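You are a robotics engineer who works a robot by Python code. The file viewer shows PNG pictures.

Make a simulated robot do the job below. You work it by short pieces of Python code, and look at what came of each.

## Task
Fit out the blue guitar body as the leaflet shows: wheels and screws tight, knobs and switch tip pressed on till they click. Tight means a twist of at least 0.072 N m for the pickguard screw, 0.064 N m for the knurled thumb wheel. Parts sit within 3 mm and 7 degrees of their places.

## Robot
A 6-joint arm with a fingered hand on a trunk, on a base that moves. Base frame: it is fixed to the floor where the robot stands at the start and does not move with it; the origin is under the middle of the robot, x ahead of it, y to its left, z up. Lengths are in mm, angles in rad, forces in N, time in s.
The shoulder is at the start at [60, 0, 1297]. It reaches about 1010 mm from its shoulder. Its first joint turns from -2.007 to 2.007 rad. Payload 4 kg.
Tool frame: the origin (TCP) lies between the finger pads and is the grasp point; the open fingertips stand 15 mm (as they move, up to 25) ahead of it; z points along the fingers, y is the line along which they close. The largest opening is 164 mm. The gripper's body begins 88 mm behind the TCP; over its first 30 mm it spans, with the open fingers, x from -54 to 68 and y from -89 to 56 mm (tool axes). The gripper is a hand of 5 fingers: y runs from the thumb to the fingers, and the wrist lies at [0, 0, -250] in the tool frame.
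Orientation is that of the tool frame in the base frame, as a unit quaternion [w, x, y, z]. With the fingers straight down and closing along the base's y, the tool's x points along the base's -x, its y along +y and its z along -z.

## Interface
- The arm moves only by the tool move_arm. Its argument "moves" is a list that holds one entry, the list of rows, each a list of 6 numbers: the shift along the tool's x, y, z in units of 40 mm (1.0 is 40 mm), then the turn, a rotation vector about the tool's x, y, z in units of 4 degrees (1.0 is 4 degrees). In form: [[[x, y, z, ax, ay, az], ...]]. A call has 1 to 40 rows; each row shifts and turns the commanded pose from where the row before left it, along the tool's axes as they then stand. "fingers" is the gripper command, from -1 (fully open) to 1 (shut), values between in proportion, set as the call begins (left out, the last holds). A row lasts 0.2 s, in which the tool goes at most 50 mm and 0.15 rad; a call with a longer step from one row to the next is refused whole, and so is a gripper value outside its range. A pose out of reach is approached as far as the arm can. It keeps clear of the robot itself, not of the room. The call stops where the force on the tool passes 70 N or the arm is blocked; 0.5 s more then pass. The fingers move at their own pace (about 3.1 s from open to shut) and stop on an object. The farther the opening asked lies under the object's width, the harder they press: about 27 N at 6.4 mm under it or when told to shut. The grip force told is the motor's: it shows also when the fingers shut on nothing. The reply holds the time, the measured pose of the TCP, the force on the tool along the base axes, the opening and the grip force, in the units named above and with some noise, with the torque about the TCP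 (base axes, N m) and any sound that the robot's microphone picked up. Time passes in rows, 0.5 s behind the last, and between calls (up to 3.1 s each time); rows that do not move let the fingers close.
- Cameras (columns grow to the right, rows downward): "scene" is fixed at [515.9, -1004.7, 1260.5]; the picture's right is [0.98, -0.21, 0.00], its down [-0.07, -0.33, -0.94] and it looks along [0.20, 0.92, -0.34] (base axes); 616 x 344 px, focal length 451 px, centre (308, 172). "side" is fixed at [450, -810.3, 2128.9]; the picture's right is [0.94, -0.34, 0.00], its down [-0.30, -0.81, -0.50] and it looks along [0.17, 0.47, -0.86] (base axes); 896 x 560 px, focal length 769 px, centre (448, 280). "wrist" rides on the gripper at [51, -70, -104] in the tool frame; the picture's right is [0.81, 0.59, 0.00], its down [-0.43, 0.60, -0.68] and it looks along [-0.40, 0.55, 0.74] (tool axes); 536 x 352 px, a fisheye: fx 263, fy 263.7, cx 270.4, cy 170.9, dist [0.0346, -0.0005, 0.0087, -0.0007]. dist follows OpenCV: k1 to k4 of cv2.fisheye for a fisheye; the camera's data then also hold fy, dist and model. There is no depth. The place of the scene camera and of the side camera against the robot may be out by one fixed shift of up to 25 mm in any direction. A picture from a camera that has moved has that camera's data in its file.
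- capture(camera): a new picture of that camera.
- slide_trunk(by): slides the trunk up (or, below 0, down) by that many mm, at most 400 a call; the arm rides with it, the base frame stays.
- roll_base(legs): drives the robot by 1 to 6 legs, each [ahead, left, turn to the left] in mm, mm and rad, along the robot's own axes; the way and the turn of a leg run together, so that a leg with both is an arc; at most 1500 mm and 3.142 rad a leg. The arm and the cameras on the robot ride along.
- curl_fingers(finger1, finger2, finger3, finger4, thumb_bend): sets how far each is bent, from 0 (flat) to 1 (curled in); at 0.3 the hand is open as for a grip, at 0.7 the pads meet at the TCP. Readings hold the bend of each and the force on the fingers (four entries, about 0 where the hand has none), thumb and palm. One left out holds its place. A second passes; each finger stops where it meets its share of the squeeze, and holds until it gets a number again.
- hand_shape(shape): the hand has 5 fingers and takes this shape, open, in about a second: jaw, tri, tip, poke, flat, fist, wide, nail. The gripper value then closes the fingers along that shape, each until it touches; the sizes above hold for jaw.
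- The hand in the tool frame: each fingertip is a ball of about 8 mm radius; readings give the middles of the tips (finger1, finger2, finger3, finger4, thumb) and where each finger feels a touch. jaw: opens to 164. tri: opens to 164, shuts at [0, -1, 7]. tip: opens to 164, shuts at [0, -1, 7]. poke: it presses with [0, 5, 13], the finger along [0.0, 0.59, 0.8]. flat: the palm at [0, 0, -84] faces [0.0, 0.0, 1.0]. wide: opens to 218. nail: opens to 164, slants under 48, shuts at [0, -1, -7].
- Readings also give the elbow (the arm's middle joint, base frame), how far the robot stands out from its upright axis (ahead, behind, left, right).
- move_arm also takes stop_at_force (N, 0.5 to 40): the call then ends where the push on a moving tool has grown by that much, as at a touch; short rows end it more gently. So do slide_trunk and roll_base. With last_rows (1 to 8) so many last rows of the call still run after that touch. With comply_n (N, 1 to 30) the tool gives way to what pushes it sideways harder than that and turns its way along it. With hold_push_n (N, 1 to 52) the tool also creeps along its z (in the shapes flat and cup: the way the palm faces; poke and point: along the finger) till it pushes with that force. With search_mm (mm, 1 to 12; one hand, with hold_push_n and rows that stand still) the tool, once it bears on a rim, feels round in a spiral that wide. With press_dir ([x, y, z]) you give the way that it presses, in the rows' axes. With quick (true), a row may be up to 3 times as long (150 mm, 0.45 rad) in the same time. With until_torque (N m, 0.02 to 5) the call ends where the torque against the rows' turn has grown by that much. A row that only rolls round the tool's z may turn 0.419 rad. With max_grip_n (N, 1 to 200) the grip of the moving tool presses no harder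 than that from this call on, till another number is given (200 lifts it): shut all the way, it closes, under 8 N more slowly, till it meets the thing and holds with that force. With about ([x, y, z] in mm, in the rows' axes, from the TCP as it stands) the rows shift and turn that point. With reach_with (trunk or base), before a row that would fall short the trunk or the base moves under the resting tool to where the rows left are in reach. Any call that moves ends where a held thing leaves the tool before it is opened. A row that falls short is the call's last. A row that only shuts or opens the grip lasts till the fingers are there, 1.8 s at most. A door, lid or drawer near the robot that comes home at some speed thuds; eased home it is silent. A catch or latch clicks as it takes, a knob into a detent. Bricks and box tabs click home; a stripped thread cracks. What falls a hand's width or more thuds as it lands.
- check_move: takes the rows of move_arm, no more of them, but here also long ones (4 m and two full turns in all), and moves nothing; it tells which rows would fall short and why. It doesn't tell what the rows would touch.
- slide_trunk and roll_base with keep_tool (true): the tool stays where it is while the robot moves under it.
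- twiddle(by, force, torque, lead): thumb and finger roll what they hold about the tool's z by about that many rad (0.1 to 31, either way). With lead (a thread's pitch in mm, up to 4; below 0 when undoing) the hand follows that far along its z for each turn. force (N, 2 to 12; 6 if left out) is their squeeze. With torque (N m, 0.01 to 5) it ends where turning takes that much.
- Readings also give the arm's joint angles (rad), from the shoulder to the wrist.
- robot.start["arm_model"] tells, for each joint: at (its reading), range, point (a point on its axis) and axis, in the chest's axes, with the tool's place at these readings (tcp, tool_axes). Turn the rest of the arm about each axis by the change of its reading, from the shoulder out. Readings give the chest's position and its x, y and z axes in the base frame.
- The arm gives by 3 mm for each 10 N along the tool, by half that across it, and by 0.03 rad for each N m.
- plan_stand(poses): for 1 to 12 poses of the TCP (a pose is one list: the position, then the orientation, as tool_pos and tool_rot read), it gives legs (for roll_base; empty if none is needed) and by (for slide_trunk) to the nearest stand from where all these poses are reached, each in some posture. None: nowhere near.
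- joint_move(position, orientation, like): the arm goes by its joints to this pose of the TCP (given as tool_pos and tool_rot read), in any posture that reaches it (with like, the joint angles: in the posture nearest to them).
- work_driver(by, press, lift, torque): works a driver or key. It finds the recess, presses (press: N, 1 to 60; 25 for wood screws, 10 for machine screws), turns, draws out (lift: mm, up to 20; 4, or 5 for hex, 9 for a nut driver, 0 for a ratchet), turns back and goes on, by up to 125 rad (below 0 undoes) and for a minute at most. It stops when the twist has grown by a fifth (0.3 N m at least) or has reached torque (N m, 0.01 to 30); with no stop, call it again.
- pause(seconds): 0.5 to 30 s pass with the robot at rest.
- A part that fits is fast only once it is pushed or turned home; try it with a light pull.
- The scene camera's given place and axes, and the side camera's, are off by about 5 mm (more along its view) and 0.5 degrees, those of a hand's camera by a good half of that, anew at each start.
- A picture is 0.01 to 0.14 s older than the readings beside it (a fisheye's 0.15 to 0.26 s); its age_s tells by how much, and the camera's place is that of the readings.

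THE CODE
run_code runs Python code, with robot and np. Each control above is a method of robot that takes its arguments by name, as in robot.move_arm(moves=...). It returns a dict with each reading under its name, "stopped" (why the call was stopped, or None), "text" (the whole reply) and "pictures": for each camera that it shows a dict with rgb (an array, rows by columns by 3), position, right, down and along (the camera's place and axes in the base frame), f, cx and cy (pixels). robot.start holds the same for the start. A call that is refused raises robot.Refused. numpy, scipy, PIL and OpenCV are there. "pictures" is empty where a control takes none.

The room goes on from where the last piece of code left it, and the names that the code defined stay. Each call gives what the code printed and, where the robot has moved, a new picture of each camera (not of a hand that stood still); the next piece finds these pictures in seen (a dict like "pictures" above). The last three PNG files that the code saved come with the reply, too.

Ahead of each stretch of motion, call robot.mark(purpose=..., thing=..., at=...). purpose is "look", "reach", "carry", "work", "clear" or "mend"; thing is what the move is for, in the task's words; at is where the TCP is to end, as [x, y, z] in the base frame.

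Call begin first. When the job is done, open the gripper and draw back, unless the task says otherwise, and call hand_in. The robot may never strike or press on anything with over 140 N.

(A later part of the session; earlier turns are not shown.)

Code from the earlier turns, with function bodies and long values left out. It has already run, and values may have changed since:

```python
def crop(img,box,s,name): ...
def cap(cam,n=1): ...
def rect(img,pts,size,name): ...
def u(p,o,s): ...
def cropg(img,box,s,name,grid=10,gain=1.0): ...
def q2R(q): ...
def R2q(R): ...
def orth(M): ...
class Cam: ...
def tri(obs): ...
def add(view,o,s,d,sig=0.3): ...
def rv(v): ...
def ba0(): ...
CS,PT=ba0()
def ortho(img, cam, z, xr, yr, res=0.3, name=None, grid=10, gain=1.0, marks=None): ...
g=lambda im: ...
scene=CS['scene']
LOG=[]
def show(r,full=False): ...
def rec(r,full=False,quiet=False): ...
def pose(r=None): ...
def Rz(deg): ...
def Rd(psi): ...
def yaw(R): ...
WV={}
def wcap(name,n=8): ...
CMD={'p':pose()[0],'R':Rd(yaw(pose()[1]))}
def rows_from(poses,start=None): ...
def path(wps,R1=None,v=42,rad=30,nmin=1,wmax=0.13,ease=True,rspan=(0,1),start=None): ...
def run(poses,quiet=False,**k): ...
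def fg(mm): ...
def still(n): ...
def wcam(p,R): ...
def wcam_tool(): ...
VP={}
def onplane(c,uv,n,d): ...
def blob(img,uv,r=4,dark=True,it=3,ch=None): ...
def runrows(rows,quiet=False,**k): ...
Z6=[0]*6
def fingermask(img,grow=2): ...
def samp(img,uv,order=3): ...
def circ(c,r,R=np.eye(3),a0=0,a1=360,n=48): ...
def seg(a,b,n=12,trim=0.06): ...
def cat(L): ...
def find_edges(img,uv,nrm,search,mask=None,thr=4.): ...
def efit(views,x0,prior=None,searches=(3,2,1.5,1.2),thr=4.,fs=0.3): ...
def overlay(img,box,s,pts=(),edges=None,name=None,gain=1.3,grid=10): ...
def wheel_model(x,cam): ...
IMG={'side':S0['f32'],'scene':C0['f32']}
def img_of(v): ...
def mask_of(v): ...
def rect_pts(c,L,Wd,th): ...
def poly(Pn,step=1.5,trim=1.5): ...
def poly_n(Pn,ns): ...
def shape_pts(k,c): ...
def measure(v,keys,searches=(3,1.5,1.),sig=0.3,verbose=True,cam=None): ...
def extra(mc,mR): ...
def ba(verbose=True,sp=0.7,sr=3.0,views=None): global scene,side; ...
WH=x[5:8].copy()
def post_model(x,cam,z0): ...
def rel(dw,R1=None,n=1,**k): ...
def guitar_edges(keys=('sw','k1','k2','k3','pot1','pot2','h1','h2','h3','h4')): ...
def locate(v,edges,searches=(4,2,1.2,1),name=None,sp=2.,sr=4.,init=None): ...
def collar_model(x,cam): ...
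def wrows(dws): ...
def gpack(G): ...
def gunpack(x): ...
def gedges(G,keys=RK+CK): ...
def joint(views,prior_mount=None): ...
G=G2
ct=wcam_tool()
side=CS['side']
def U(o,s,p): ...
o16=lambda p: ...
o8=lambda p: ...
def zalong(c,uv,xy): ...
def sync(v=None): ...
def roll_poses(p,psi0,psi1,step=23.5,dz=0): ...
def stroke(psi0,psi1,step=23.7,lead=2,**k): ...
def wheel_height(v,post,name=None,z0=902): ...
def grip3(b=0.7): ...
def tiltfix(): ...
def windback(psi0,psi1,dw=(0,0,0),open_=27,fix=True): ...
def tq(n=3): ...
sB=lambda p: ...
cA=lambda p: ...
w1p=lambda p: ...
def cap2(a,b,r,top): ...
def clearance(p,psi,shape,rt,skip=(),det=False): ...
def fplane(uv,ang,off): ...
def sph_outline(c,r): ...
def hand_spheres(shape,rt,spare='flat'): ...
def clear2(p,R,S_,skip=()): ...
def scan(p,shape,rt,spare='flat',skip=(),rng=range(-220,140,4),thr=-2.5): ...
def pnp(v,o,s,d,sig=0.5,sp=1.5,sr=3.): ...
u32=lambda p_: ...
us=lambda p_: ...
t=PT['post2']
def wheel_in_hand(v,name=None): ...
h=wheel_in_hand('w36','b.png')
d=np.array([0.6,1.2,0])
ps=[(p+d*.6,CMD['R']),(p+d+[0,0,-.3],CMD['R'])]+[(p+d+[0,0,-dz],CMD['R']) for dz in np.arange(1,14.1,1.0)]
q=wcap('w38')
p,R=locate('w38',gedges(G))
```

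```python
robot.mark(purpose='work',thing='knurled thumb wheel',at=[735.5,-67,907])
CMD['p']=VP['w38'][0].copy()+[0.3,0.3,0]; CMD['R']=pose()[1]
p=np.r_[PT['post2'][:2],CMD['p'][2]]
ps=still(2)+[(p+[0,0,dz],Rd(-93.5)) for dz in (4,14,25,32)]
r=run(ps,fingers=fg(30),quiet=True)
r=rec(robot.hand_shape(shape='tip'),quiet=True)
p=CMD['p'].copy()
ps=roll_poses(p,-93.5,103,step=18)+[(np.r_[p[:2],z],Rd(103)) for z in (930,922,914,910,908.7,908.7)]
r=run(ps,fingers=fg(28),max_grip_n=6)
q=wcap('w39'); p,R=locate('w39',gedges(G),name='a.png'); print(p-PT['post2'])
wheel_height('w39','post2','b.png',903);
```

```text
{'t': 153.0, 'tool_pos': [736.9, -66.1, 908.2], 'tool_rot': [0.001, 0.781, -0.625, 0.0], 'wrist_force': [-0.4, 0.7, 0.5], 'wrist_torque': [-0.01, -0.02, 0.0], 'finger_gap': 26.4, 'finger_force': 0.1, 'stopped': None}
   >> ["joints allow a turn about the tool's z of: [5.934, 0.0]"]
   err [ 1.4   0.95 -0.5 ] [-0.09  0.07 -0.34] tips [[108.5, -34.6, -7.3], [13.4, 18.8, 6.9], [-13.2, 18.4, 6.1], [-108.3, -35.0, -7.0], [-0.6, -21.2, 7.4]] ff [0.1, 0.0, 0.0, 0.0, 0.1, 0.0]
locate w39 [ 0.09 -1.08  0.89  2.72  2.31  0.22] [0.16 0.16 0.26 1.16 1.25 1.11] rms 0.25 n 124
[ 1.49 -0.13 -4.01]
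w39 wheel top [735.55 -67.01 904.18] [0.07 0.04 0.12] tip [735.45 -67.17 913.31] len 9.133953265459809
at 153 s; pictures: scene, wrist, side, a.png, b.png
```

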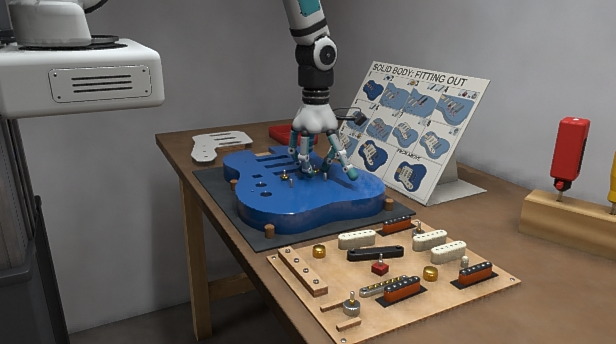

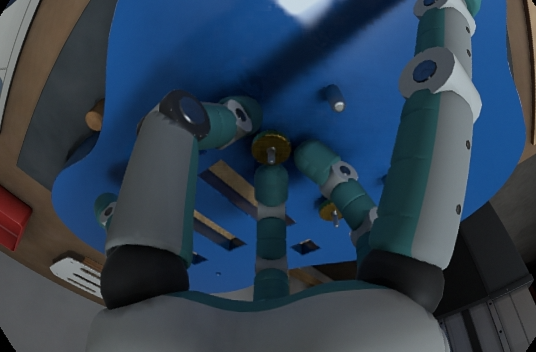

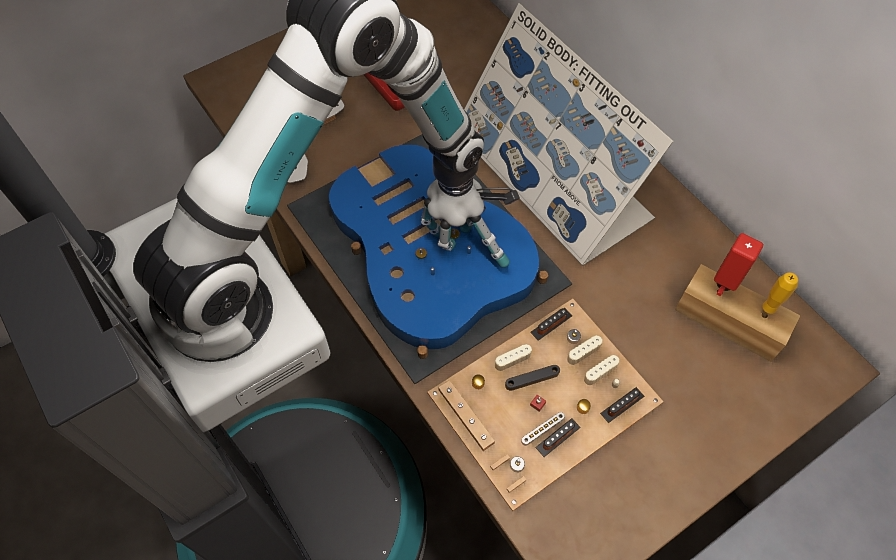

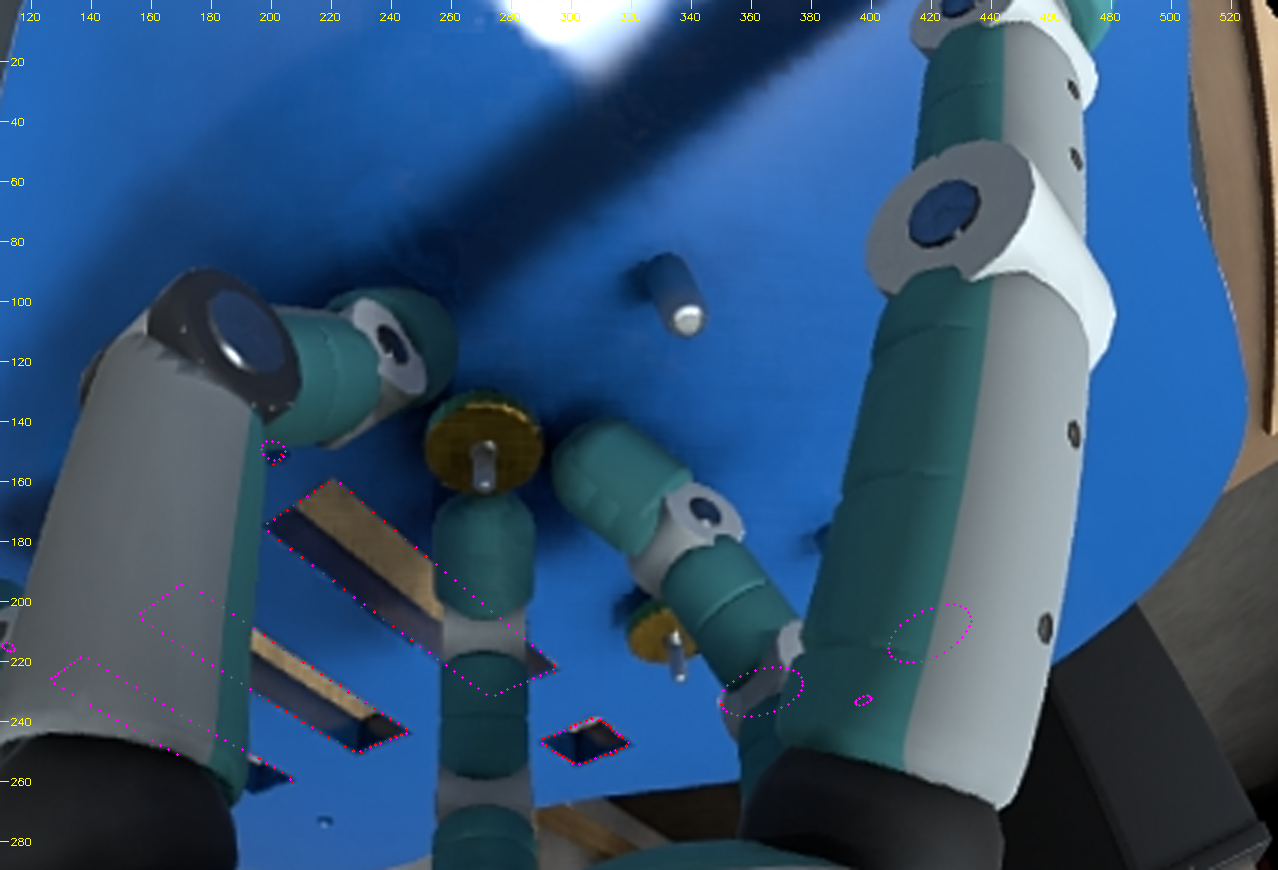

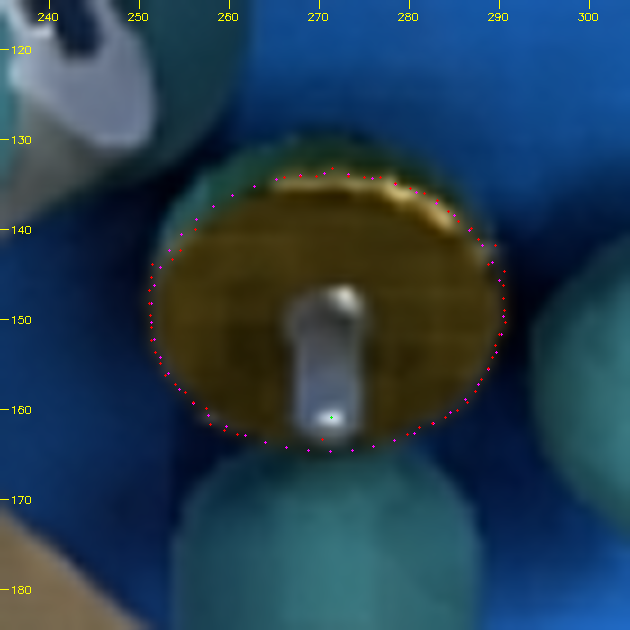

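```python
GRIP=6
r=runrows(wrows([[-1.0,0,0]]),quiet=True)
r=grip3(); r=stroke(103,-227,lead=0,until_torque=0.07)
if not r['stopped']:
    r=windback(-227,103,(0,0,-0.3))
    if not r['stopped']:
        r=grip3(); r=stroke(103,-227,lead=0,until_torque=0.07)
q=wcap('w40'); p,R=locate('w40',gedges(G),sr=20,init=(pose()[0],Rz(0.8)@pose()[1])); print(p-PT['post2'])
wheel_height('w40','post2','b.png',902.5);
```

```text
{'t': 154.8, 'tool_pos': [736.9, -67.6, 908.7], 'tool_rot': [0.001, 0.781, -0.625, 0.0], 'wrist_force': [1.2, 0.7, 1.6], 'wrist_torque': [0.01, -0.02, -0.02], 'finger_gap': 100.4, 'finger_force': 2.6, 'stopped': None}
   >> ['mean force: [0.46, 0.02, 0.42]', 'touch: [-, [7.2, 7.5, 7.1], [-8.3, 10.0, 8.1], -, [-1.7, -10.3, 8.0]]']
   [[112.2, -36.0, -10.2], [11.4, 15.2, 7.7], [-10.1, 16.0, 8.1], [-111.5, -36.5, -10.0], [0.4, -16.1, 8.8]] [0.0, 0.3, 1.0, 0.0, 2.8, 0.0]
{'t': 158.2, 'tool_pos': [736.3, -65.2, 908.2], 'tool_rot': [-0.001, 0.915, -0.404, -0.001], 'wrist_force': [3.6, 4.8, 0.7], 'wrist_torque': [0.04, 0.01, 0.0], 'finger_gap': 101.9, 'finger_force': 4.9, 'stopped': None}
   >> ['touch: [-, [6.2, 10.0, 7.8], [-5.9, 11.3, 9.7], -, [0.2, -7.7, 9.0]]', "joints allow a turn about the tool's z of: [0.175, -5.76]"]
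  yaw 132.4 j7 2.815 [[112.5, -35.7, -9.8], [10.8, 15.0, 8.4], [-11.1, 16.2, 9.8], [-113.7, -37.3, -11.7], [-0.1, -13.6, 8.9]] [0.1, 1.3, 1.2, 0.1, 6.9, 0.1]
{'t': 163.0, 'tool_pos': [735.2, -65.9, 908.3], 'tool_rot': [0.003, 0.783, -0.622, 0.0], 'wrist_force': [-0.1, 0.6, 0.2], 'wrist_torque': [0.01, 0.0, 0.06], 'finger_gap': 27.8, 'finger_force': 0.1, 'stopped': None}
   >> ["joints allow a turn about the tool's z of: [5.934, 0.0]"]
  yaw 103.1 tip [[112.5, -35.7, -9.8], [12.0, 17.9, 5.9], [-13.7, 17.2, 7.0], [-112.6, -37.0, -10.8], [-0.4, -21.7, 6.0]] [0.0, 0.0, 0.0, 0.1, 0.0, 0.0]
{'t': 164.3, 'tool_pos': [735.7, -65.9, 908.8], 'tool_rot': [0.002, 0.781, -0.625, 0.0], 'wrist_force': [1.6, -0.6, 1.5], 'wrist_torque': [0.02, -0.04, 0.0], 'finger_gap': 101.3, 'finger_force': 2.5, 'stopped': None}
   >> ['mean force: [0.22, -0.01, 0.4]', 'touch: [-, [6.6, 8.8, 7.1], [-6.8, 10.0, 8.1], -, [-1.7, -9.5, 8.2]]']
   [[112.5, -35.7, -9.8], [11.0, 13.4, 6.4], [-11.1, 15.0, 7.7], [-114.2, -36.8, -13.1], [0.0, -15.7, 7.9]] [0.1, 0.9, 1.0, 0.1, 2.7, 0.0]
{'t': 167.7, 'tool_pos': [737.3, -65.0, 908.2], 'tool_rot': [-0.004, 0.915, -0.403, 0.002], 'wrist_force': [2.5, 4.8, 0.3], 'wrist_torque': [0.02, 0.02, 0.02], 'finger_gap': 102.3, 'finger_force': 4.8, 'stopped': None}
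   >> ['touch: [-, [6.3, 10.4, 7.6], [-6.9, 10.9, 8.1], -, [0.7, -8.0, 9.0]]', "joints allow a turn about the tool's z of: [0.175, -5.76]"]
  yaw 132.5 j7 2.822 [[112.5, -35.7, -9.8], [11.1, 14.9, 7.6], [-10.5, 16.4, 8.3], [-114.5, -37.2, -13.3], [0.8, -12.9, 8.6]] [0.0, 1.2, 1.6, 0.0, 6.7, 0.1]
locate w40 [-1.98 -3.28  0.37  1.87  9.91 -5.59] [0.31 0.23 0.32 1.34 2.68 2.1 ] rms 0.39 n 66
[-0.18 -1.23 -4.53]
w40 wheel top [735.48 -67.01 903.03] [0.08 0.06 0.13] tip [735.82 -69.57 914.69] len 11.652543512856141
at 168 s; pictures: scene, wrist, side, b.png
```

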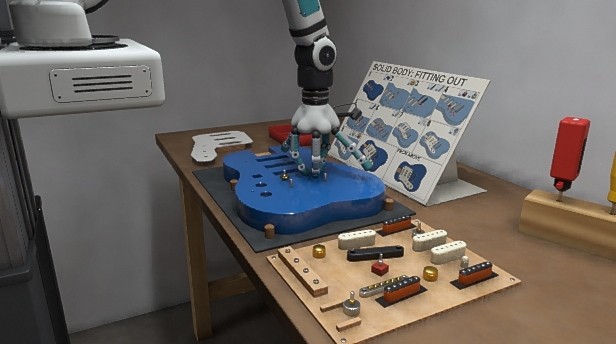

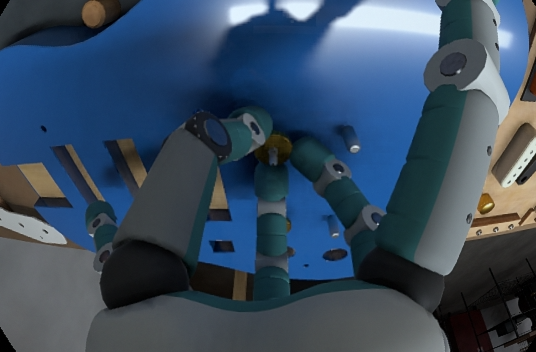

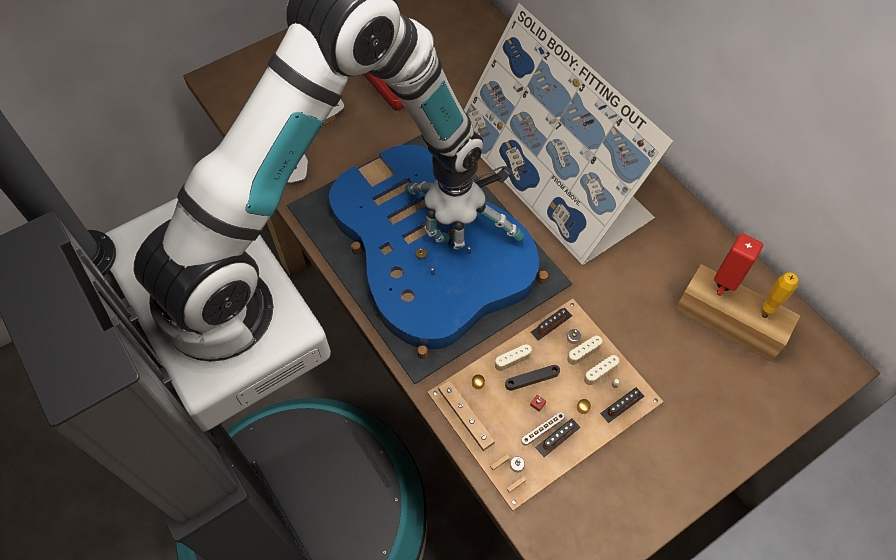

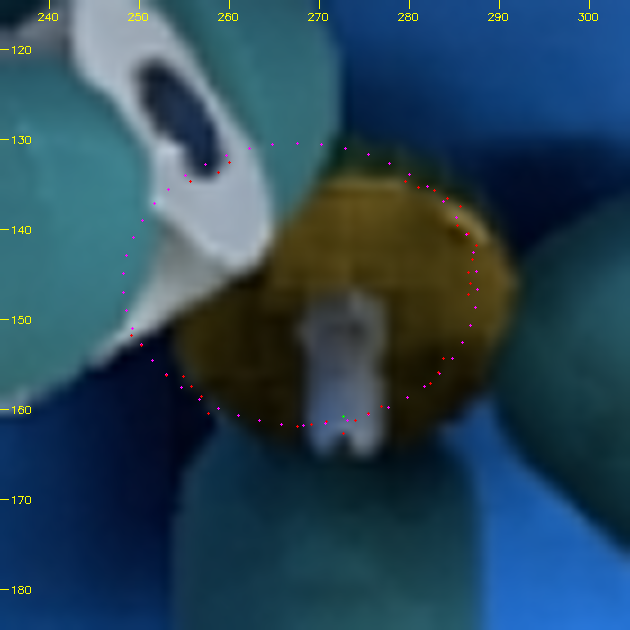

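```python
GRIP=8
for i in range(2):
    r=windback(-227,103,(0,0,0))
    if r['stopped']: break
    r=grip3(); r=stroke(103,-227,lead=0,until_torque=0.06)
    if r['stopped']: break
q=wcap('w41')
cropg(q['f32'],(235,115,305,185),9,'b.png',gain=1.8);
```

```text
{'t': 171.4, 'tool_pos': [734.6, -68.1, 909.0], 'tool_rot': [0.005, 0.782, -0.623, 0.002], 'wrist_force': [-0.2, 0.0, -0.2], 'wrist_torque': [0.0, 0.02, 0.01], 'finger_gap': 27.0, 'finger_force': 0.1, 'stopped': None}
   >> ["joints allow a turn about the tool's z of: [5.934, 0.0]"]
  yaw 102.9 tip [[112.5, -35.7, -9.8], [12.8, 17.1, 6.5], [-12.7, 17.8, 7.3], [-113.3, -36.7, -10.9], [-0.3, -21.8, 6.5]] [0.1, 0.0, 0.0, 0.0, 0.1, 0.1]
{'t': 172.7, 'tool_pos': [735.5, -67.7, 909.1], 'tool_rot': [0.005, 0.781, -0.624, 0.002], 'wrist_force': [0.0, 0.3, 1.8], 'wrist_torque': [0.0, -0.03, 0.01], 'finger_gap': 101.6, 'finger_force': 3.1, 'stopped': None}
   >> ['mean force: [0.65, -0.13, 0.51]', 'touch: [-, [5.6, 8.0, 8.5], [-6.3, 8.6, 7.9], -, [-0.7, -10.1, 7.9]]']
   [[112.5, -35.7, -9.8], [9.9, 14.0, 8.2], [-11.1, 14.9, 8.4], [-109.2, -33.9, -8.0], [-0.1, -16.6, 7.6]] [0.1, 1.4, 1.0, 0.0, 3.8, 0.0]
{'t': 176.1, 'tool_pos': [735.8, -66.5, 909.0], 'tool_rot': [0.001, 0.915, -0.403, 0.001], 'wrist_force': [2.2, 4.2, 1.6], 'wrist_torque': [0.03, -0.03, 0.01], 'finger_gap': 102.2, 'finger_force': 6.7, 'stopped': None}
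   >> ['touch: [-, [5.9, 10.0, 9.2], [-6.3, 9.9, 9.1], -, [-0.6, -7.9, 9.0]]', "joints allow a turn about the tool's z of: [0.175, -5.76]"]
  yaw 132.5 j7 2.838 [[112.5, -35.7, -9.8], [11.5, 14.2, 9.0], [-11.2, 15.3, 8.8], [-112.4, -35.6, -10.6], [0.0, -14.4, 8.5]] [0.0, 2.1, 2.6, 0.0, 8.4, 0.0]
{'t': 180.1, 'tool_pos': [735.5, -66.6, 909.3], 'tool_rot': [0.004, 0.782, -0.624, -0.002], 'wrist_force': [-0.1, -0.5, 0.0], 'wrist_torque': [-0.01, -0.02, -0.01], 'finger_gap': 27.4, 'finger_force': 0.1, 'stopped': None}
   >> ["joints allow a turn about the tool's z of: [5.934, 0.0]"]
  yaw 102.8 tip [[112.5, -35.7, -9.8], [13.9, 18.3, 7.8], [-13.3, 18.0, 6.6], [-113.2, -35.2, -10.4], [0.1, -21.8, 7.0]] [0.0, 0.1, 0.0, 0.0, 0.0, 0.1]
{'t': 181.3, 'tool_pos': [735.5, -65.9, 908.3], 'tool_rot': [0.003, 0.78, -0.625, -0.001], 'wrist_force': [2.1, 0.3, 0.6], 'wrist_torque': [0.01, 0.0, 0.0], 'finger_gap': 101.7, 'finger_force': 3.2, 'stopped': None}
   >> ['mean force: [0.93, 0.08, 0.43]', 'touch: [-, [5.7, 9.0, 7.9], [-6.6, 10.2, 8.5], -, [-0.6, -10.6, 7.6]]']
   [[112.5, -35.7, -9.8], [9.9, 13.3, 8.2], [-11.0, 13.7, 8.6], [-117.1, -37.9, -15.3], [-0.8, -16.0, 7.7]] [0.1, 1.1, 1.2, 0.1, 3.7, 0.0]
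{'t': 184.9, 'tool_pos': [737.6, -65.6, 907.3], 'tool_rot': [0.002, 0.915, -0.403, -0.003], 'wrist_force': [1.8, 6.3, 0.8], 'wrist_torque': [0.02, 0.03, 0.04], 'finger_gap': 102.3, 'finger_force': 6.6, 'stopped': None}
   >> ['touch: [-, [5.6, 11.2, 8.6], [-8.3, 11.5, 12.8], -, [-0.2, -7.0, 7.8]]', "joints allow a turn about the tool's z of: [0.175, -5.76]"]
  yaw 132.5 j7 2.827 [[112.5, -35.7, -9.8], [10.3, 15.3, 9.7], [-9.8, 15.5, 8.7], [-119.2, -38.7, -17.2], [-0.1, -14.7, 8.1]] [0.0, 0.9, 3.3, 0.0, 8.7, 0.0]
at 185 s; pictures: scene, wrist, side, b.png
```

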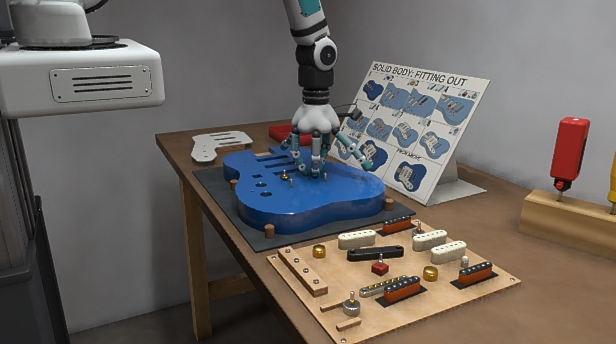

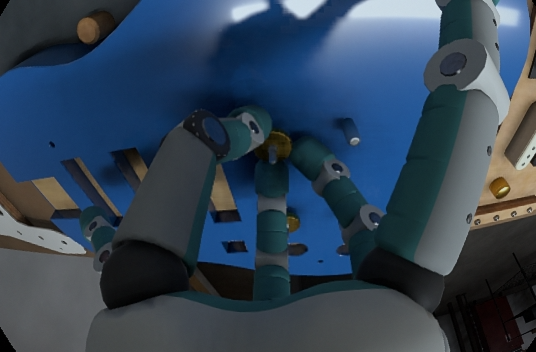

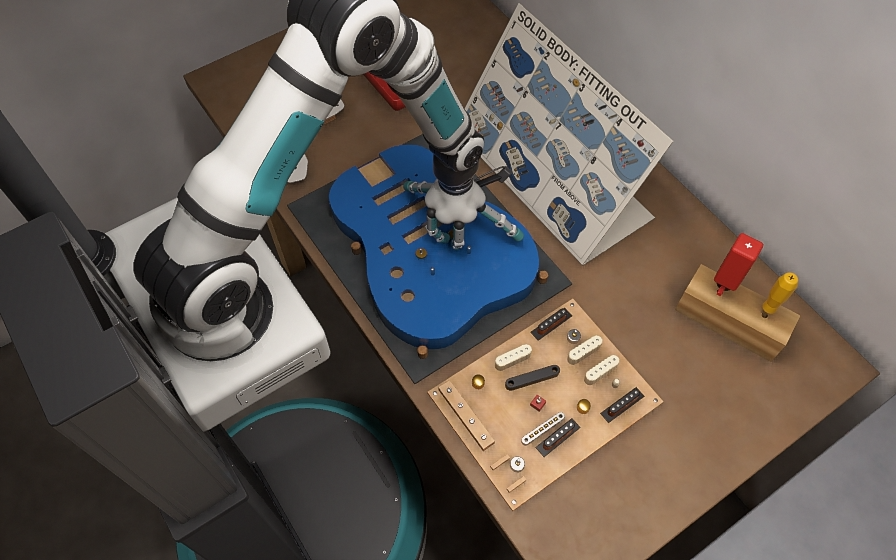

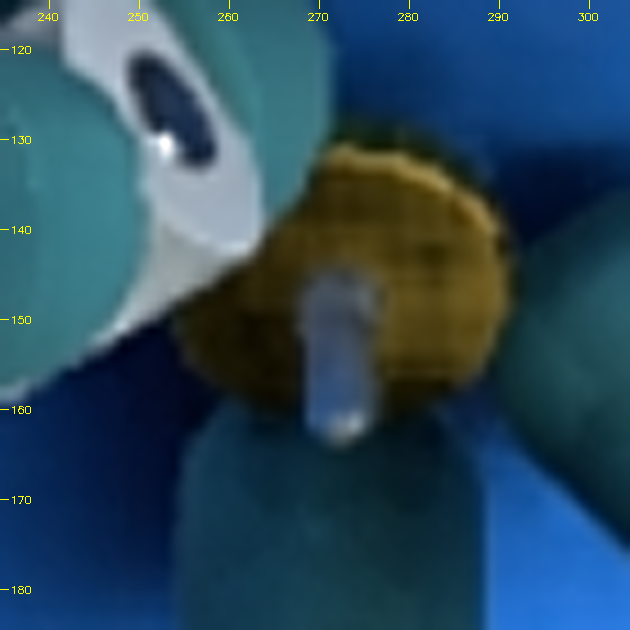

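```python
GRIP=12
r=windback(-227,-14,(0,0,-1.3),open_=28)
r=runrows([Z6]); CMD['R']=Rd(-14)
q=wcap('w42'); p,R=locate('w42',gedges(G),sr=10); print(p-PT['post2'],p)
wheel_height('w42','post2','b.png',901.3);
```

```text
{'t': 188.7, 'tool_pos': [735.0, -66.6, 906.8], 'tool_rot': [0.001, 0.123, 0.992, -0.001], 'wrist_force': [-0.1, 0.2, -0.5], 'wrist_torque': [0.03, -0.02, -0.01], 'finger_gap': 28.1, 'finger_force': 0.0, 'stopped': None}
   >> ["joints allow a turn about the tool's z of: [3.84, -2.094]"]
  yaw -14.1 tip [[112.5, -35.7, -9.8], [12.4, 17.5, 6.9], [-14.1, 18.7, 6.3], [-113.3, -37.1, -11.1], [0.2, -21.7, 6.1]] [0.0, 0.1, 0.0, 0.0, 0.0, 0.0]
{'t': 189.0, 'tool_pos': [733.7, -66.0, 907.4], 'tool_rot': [0.001, 0.124, 0.992, -0.001], 'wrist_force': [-0.8, 0.2, 0.3], 'wrist_torque': [0.0, 0.0, 0.0], 'finger_gap': 28.1, 'finger_force': 0.2, 'stopped': None}
   >> ['mean force: [0.16, -0.06, -0.54]', "joints allow a turn about the tool's z of: [3.84, -2.094]"]
   tips [[112.5, -35.7, -9.8], [12.4, 17.5, 6.9], [-14.1, 18.7, 6.3], [-113.3, -37.1, -11.1], [0.2, -21.7, 6.1]] ff [0.0, 0.1, 0.1, 0.1, 0.1, 0.0] tilt [-0.13 -0.1  -0.25]
locate w42 [ 1.03 -1.4   0.33  4.31 -3.42  2.78] [0.45 0.28 0.43 2.56 2.81 2.81] rms 0.20 n 47
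[-0.77 -0.35 -5.37] [734.73 -67.4  907.73]
w42 wheel top [735.43 -67.   901.31] [0.06 0.06 0.11] tip [735.69 -67.28 912.83] len 11.525805229809748
at 189 s; pictures: scene, wrist, side, b.png
```

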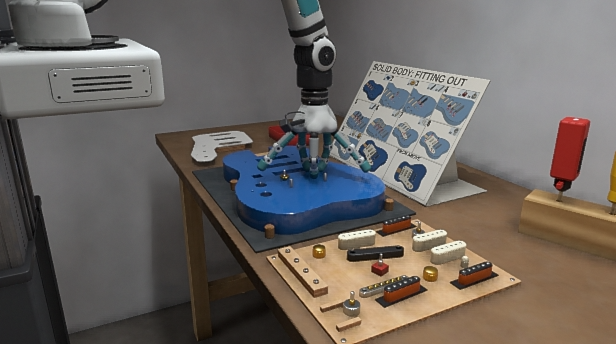

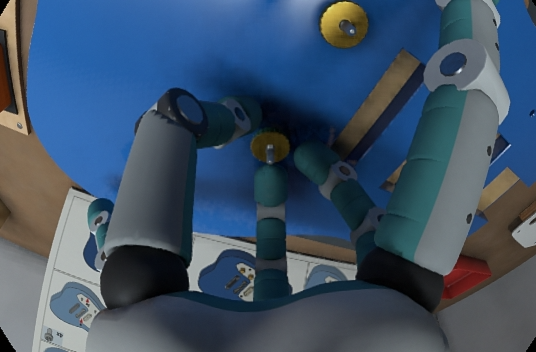

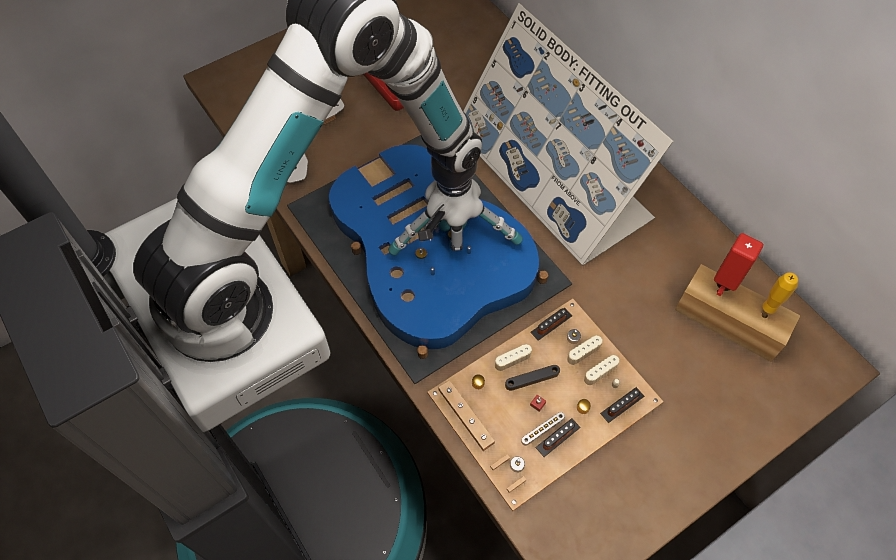

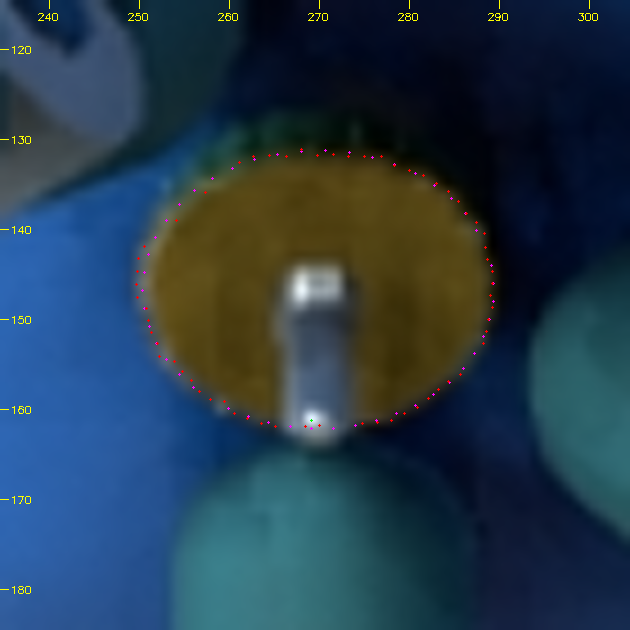

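```python
r=runrows(wrows([[0.5,0,-1.1]]+[[0,0,0]]*4),fingers=1,max_grip_n=12)
r=robot.move_arm(moves=[[[0,0,0,0,0,0.75]]*30],until_torque=0.1); rec(r); print(yaw(pose()[1]),r['fingertips'],r['finger forces'])
CMD['R']=Rd(yaw(pose()[1]))
```

```text
{'t': 190.5, 'tool_pos': [735.0, -67.8, 906.0], 'tool_rot': [0.0, 0.124, 0.992, -0.001], 'wrist_force': [0.6, -0.2, 0.7], 'wrist_torque': [0.01, 0.01, 0.04], 'finger_gap': 16.8, 'finger_force': 12.1, 'stopped': None}
   >> ['mean force: [-0.17, 0.69, 2.24]', 'touch: [-, [6.9, 10.8, 8.1], [-6.4, 7.9, 5.9], -, [1.7, -11.0, 5.7]]', "joints allow a turn about the tool's z of: [3.84, -2.094]"]
   tips [[103.6, -35.1, -4.0], [10.1, 13.2, 6.6], [-8.9, 13.2, 6.1], [-101.3, -33.0, -0.9], [0.4, -16.5, 5.9]] ff [0.0, 8.9, 6.6, 0.0, 10.8, 0.0] tilt [-0.11  0.01 -0.25]
{'t': 196.9, 'tool_pos': [737.3, -69.7, 905.4], 'tool_rot': [0.0, 0.59, 0.808, -0.002], 'wrist_force': [1.6, -4.4, -0.7], 'wrist_torque': [0.0, 0.05, 0.09], 'finger_gap': 15.7, 'finger_force': 12.1, 'stopped': 'stopped in row 20: the torque grew by the amount asked; the commanded pose is now the measured one'}
   >> ['touch: [-, [5.8, 9.0, 6.7], [-4.0, 6.4, 6.3], -, [2.2, -11.4, 7.0]]', "joints allow a turn about the tool's z of: [2.793, -3.142]", 'stopped in row 20: the torque grew by the amount asked; the commanded pose is now the measured one']
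-72.27390790367788 [[90.2, -28.8, 4.8], [8.2, 13.8, 6.9], [-7.2, 11.8, 6.2], [-89.4, -28.7, 5.2], [0.3, -16.0, 7.2]] [0.0, 7.3, 5.0, 0.0, 12.9, 0.1]
at 197 s; pictures: scene, wrist, side
```

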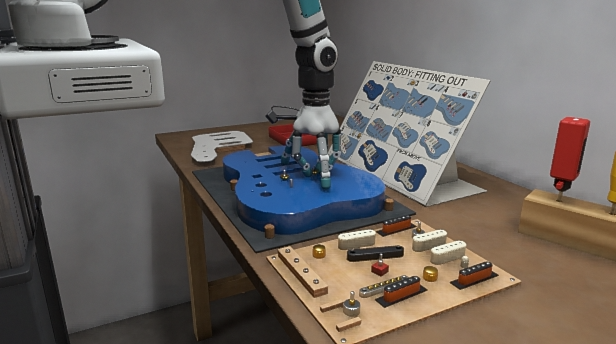

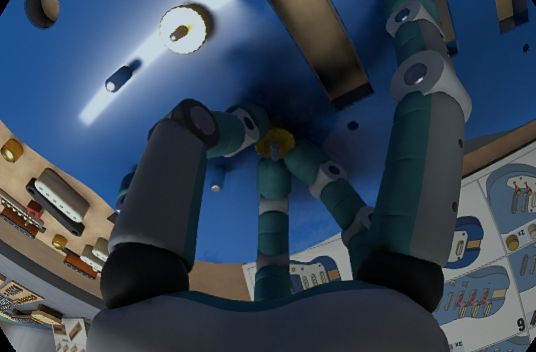

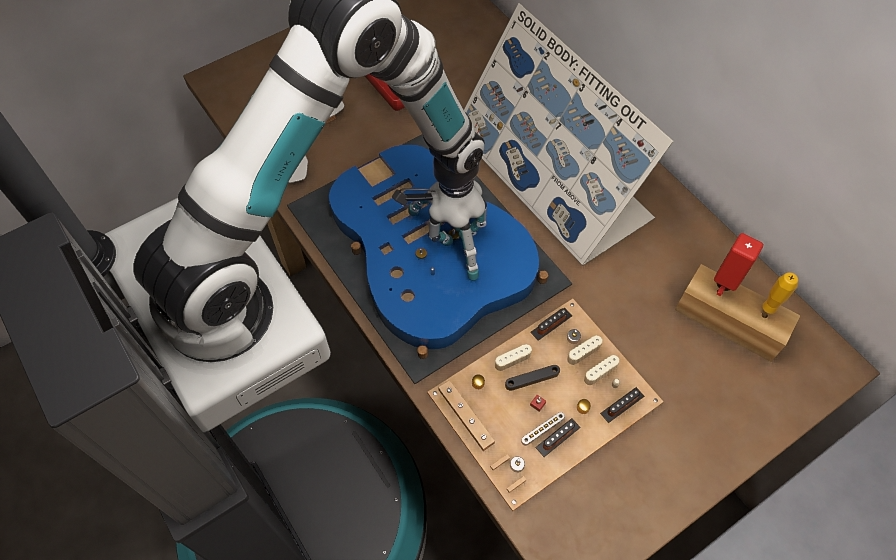

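```python
T=[]
for i in range(4):
    r=rec(robot.pause(seconds=0.5),quiet=True); T.append(r['wrist_torque'][2])
print(T,np.mean(T),r['finger forces'],r['mean force'])
print([l['wrist_torque'][2] for l in LOG if l.get('finger_force',1)<0.3 and max(l.get('finger forces',[1]))<0.3])
```

```text
[0.12, 0.05, 0.04, -0.01] 0.049999999999999996 [0.0, 9.4, 3.6, 0.0, 12.5, 0.1] [1.31, -5.46, 0.08]
[-0.02, 0.0, -0.02, -0.03, -0.01, 0.02, -0.02, 0.01, -0.02, 0.0, 0.05, 0.01, 0.0, 0.02, -0.02, -0.03, -0.01, 0.02, -0.07, 0.01, 0.02, 0.0, -0.01, 0.06, 0.01, -0.01, -0.01, 0.0]
at 199 s; pictures: scene, wrist, side
```

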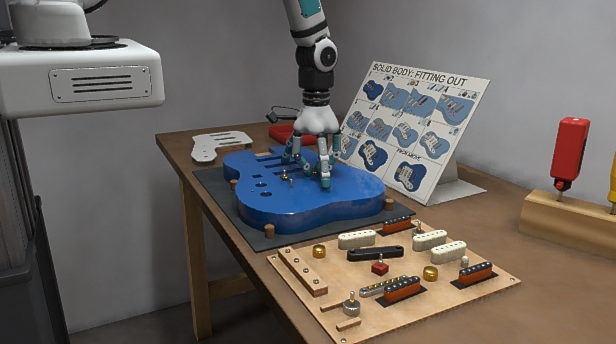

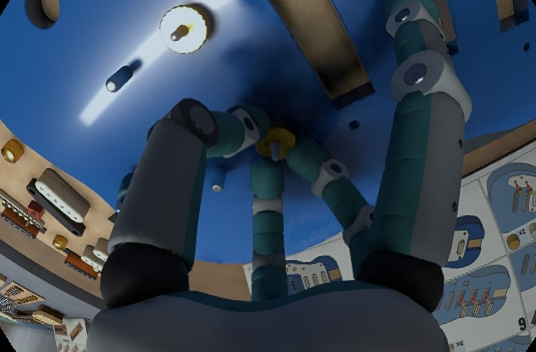

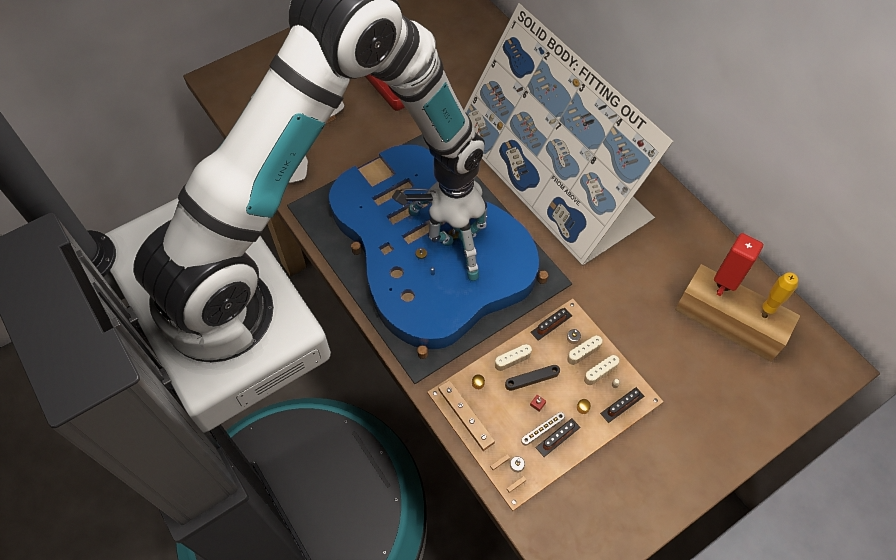

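```python
r=runrows(wrows([[-0.8,1.4,0],[0,0,0]]))
r=robot.move_arm(moves=[[[0,0,0,0,0,0.75]]*11],until_torque=0.11); rec(r); print(yaw(pose()[1]),r['fingertips'],r['finger forces'])
CMD['R']=Rd(yaw(pose()[1]))
q=wcap('w43')
cropg(q['f32'],(215,95,335,205),7,'b.png',gain=1.8);
```

```text
{'t': 199.7, 'tool_pos': [736.8, -68.1, 905.0], 'tool_rot': [0.0, 0.591, 0.807, -0.003], 'wrist_force': [2.3, -7.5, -0.2], 'wrist_torque': [-0.07, -0.05, -0.02], 'finger_gap': 17.1, 'finger_force': 12.1, 'stopped': None}
   >> ['touch: [-, [7.5, 8.9, 7.4], [-3.3, 6.9, 5.2], -, [2.2, -11.3, 5.6]]', "joints allow a turn about the tool's z of: [2.793, -3.142]"]
   tips [[90.2, -28.8, 4.8], [10.1, 14.3, 6.8], [-9.2, 10.0, 4.8], [-89.4, -28.7, 5.2], [-0.1, -16.1, 6.4]] ff [0.1, 9.6, 3.9, 0.0, 12.9, 0.0] tilt [-0.28  0.2  -0.16]
{'t': 202.8, 'tool_pos': [734.8, -66.7, 905.7], 'tool_rot': [0.002, 0.793, 0.609, -0.002], 'wrist_force': [-2.1, -0.9, 1.8], 'wrist_torque': [0.03, 0.05, 0.08], 'finger_gap': 17.1, 'finger_force': 11.9, 'stopped': None}
   >> ['touch: [-, [6.7, 9.1, 6.3], [-3.8, 7.8, 6.2], -, [1.3, -11.2, 6.0]]', "joints allow a turn about the tool's z of: [2.269, -3.665]"]
-104.95353792797441 [[90.2, -28.8, 4.8], [12.6, 10.7, 5.9], [-7.0, 13.0, 6.2], [-89.4, -28.7, 5.2], [-0.1, -16.1, 6.4]] [0.0, 9.1, 5.1, 0.1, 12.8, 0.0]
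at 203 s; pictures: scene, wrist, side, b.png
```

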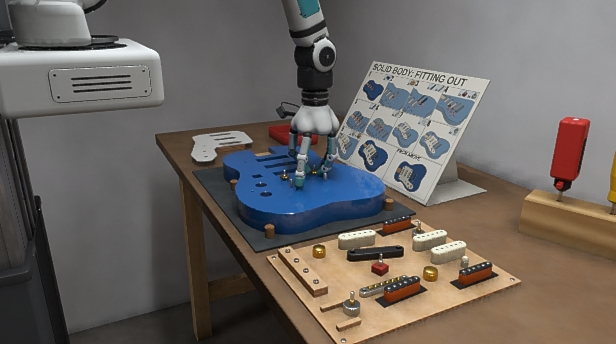

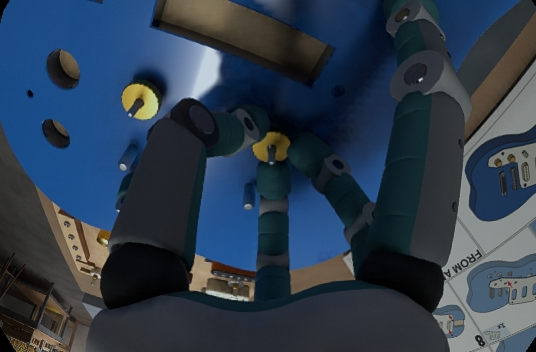

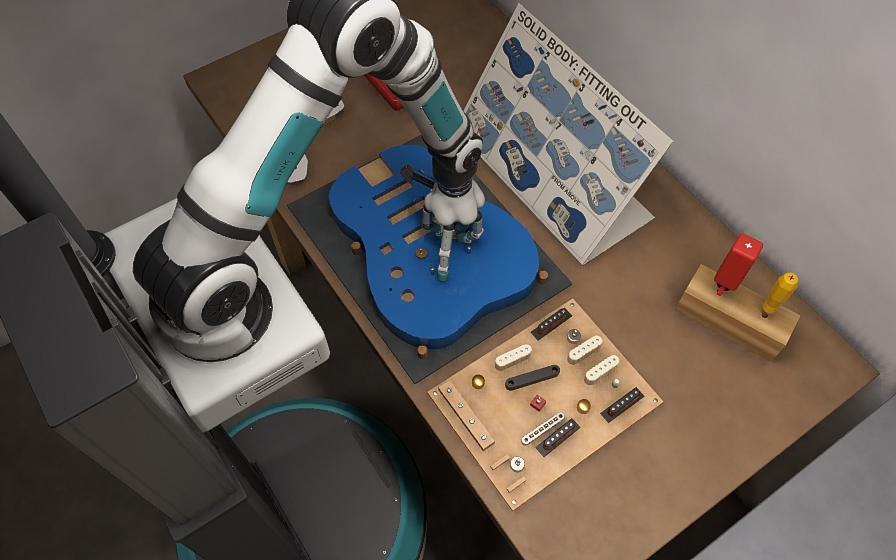

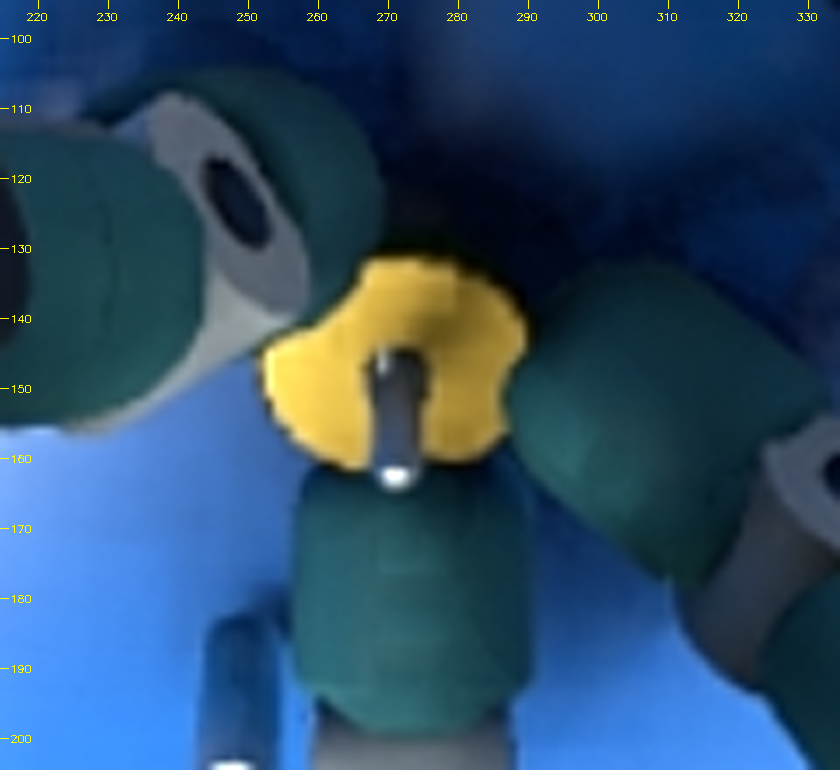

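```python
T=[]
for i in range(2):
    r=rec(robot.pause(seconds=0.5),quiet=True); T.append(r['wrist_torque'][2])
print(T,r['fingertips'],r['finger forces'])
Sx=cap('side',10); Cx=cap('scene',10); IMG['side2']=Sx['f32']; IMG['scene2']=Cx['f32']; CS['side2']=side; CS['scene2']=scene
cropg(Sx['f32'],(480,320,620,480),7,'a.png'); cropg(Cx['f32'],(320,205,460,320),8,'b.png')
cropg(WV['w35']['f32'],(0,0,536,300),2.6,'c.png',grid=20,gain=1.2);
```

```text
[0.09, 0.1] [[90.2, -28.8, 4.8], [11.6, 11.3, 6.2], [-8.4, 13.6, 6.4], [-89.4, -28.7, 5.2], [-0.1, -16.1, 6.4]] [0.0, 8.4, 5.3, 0.0, 12.3, 0.0]
at 204 s; pictures: scene, wrist, side, a.png, b.png, c.png
```

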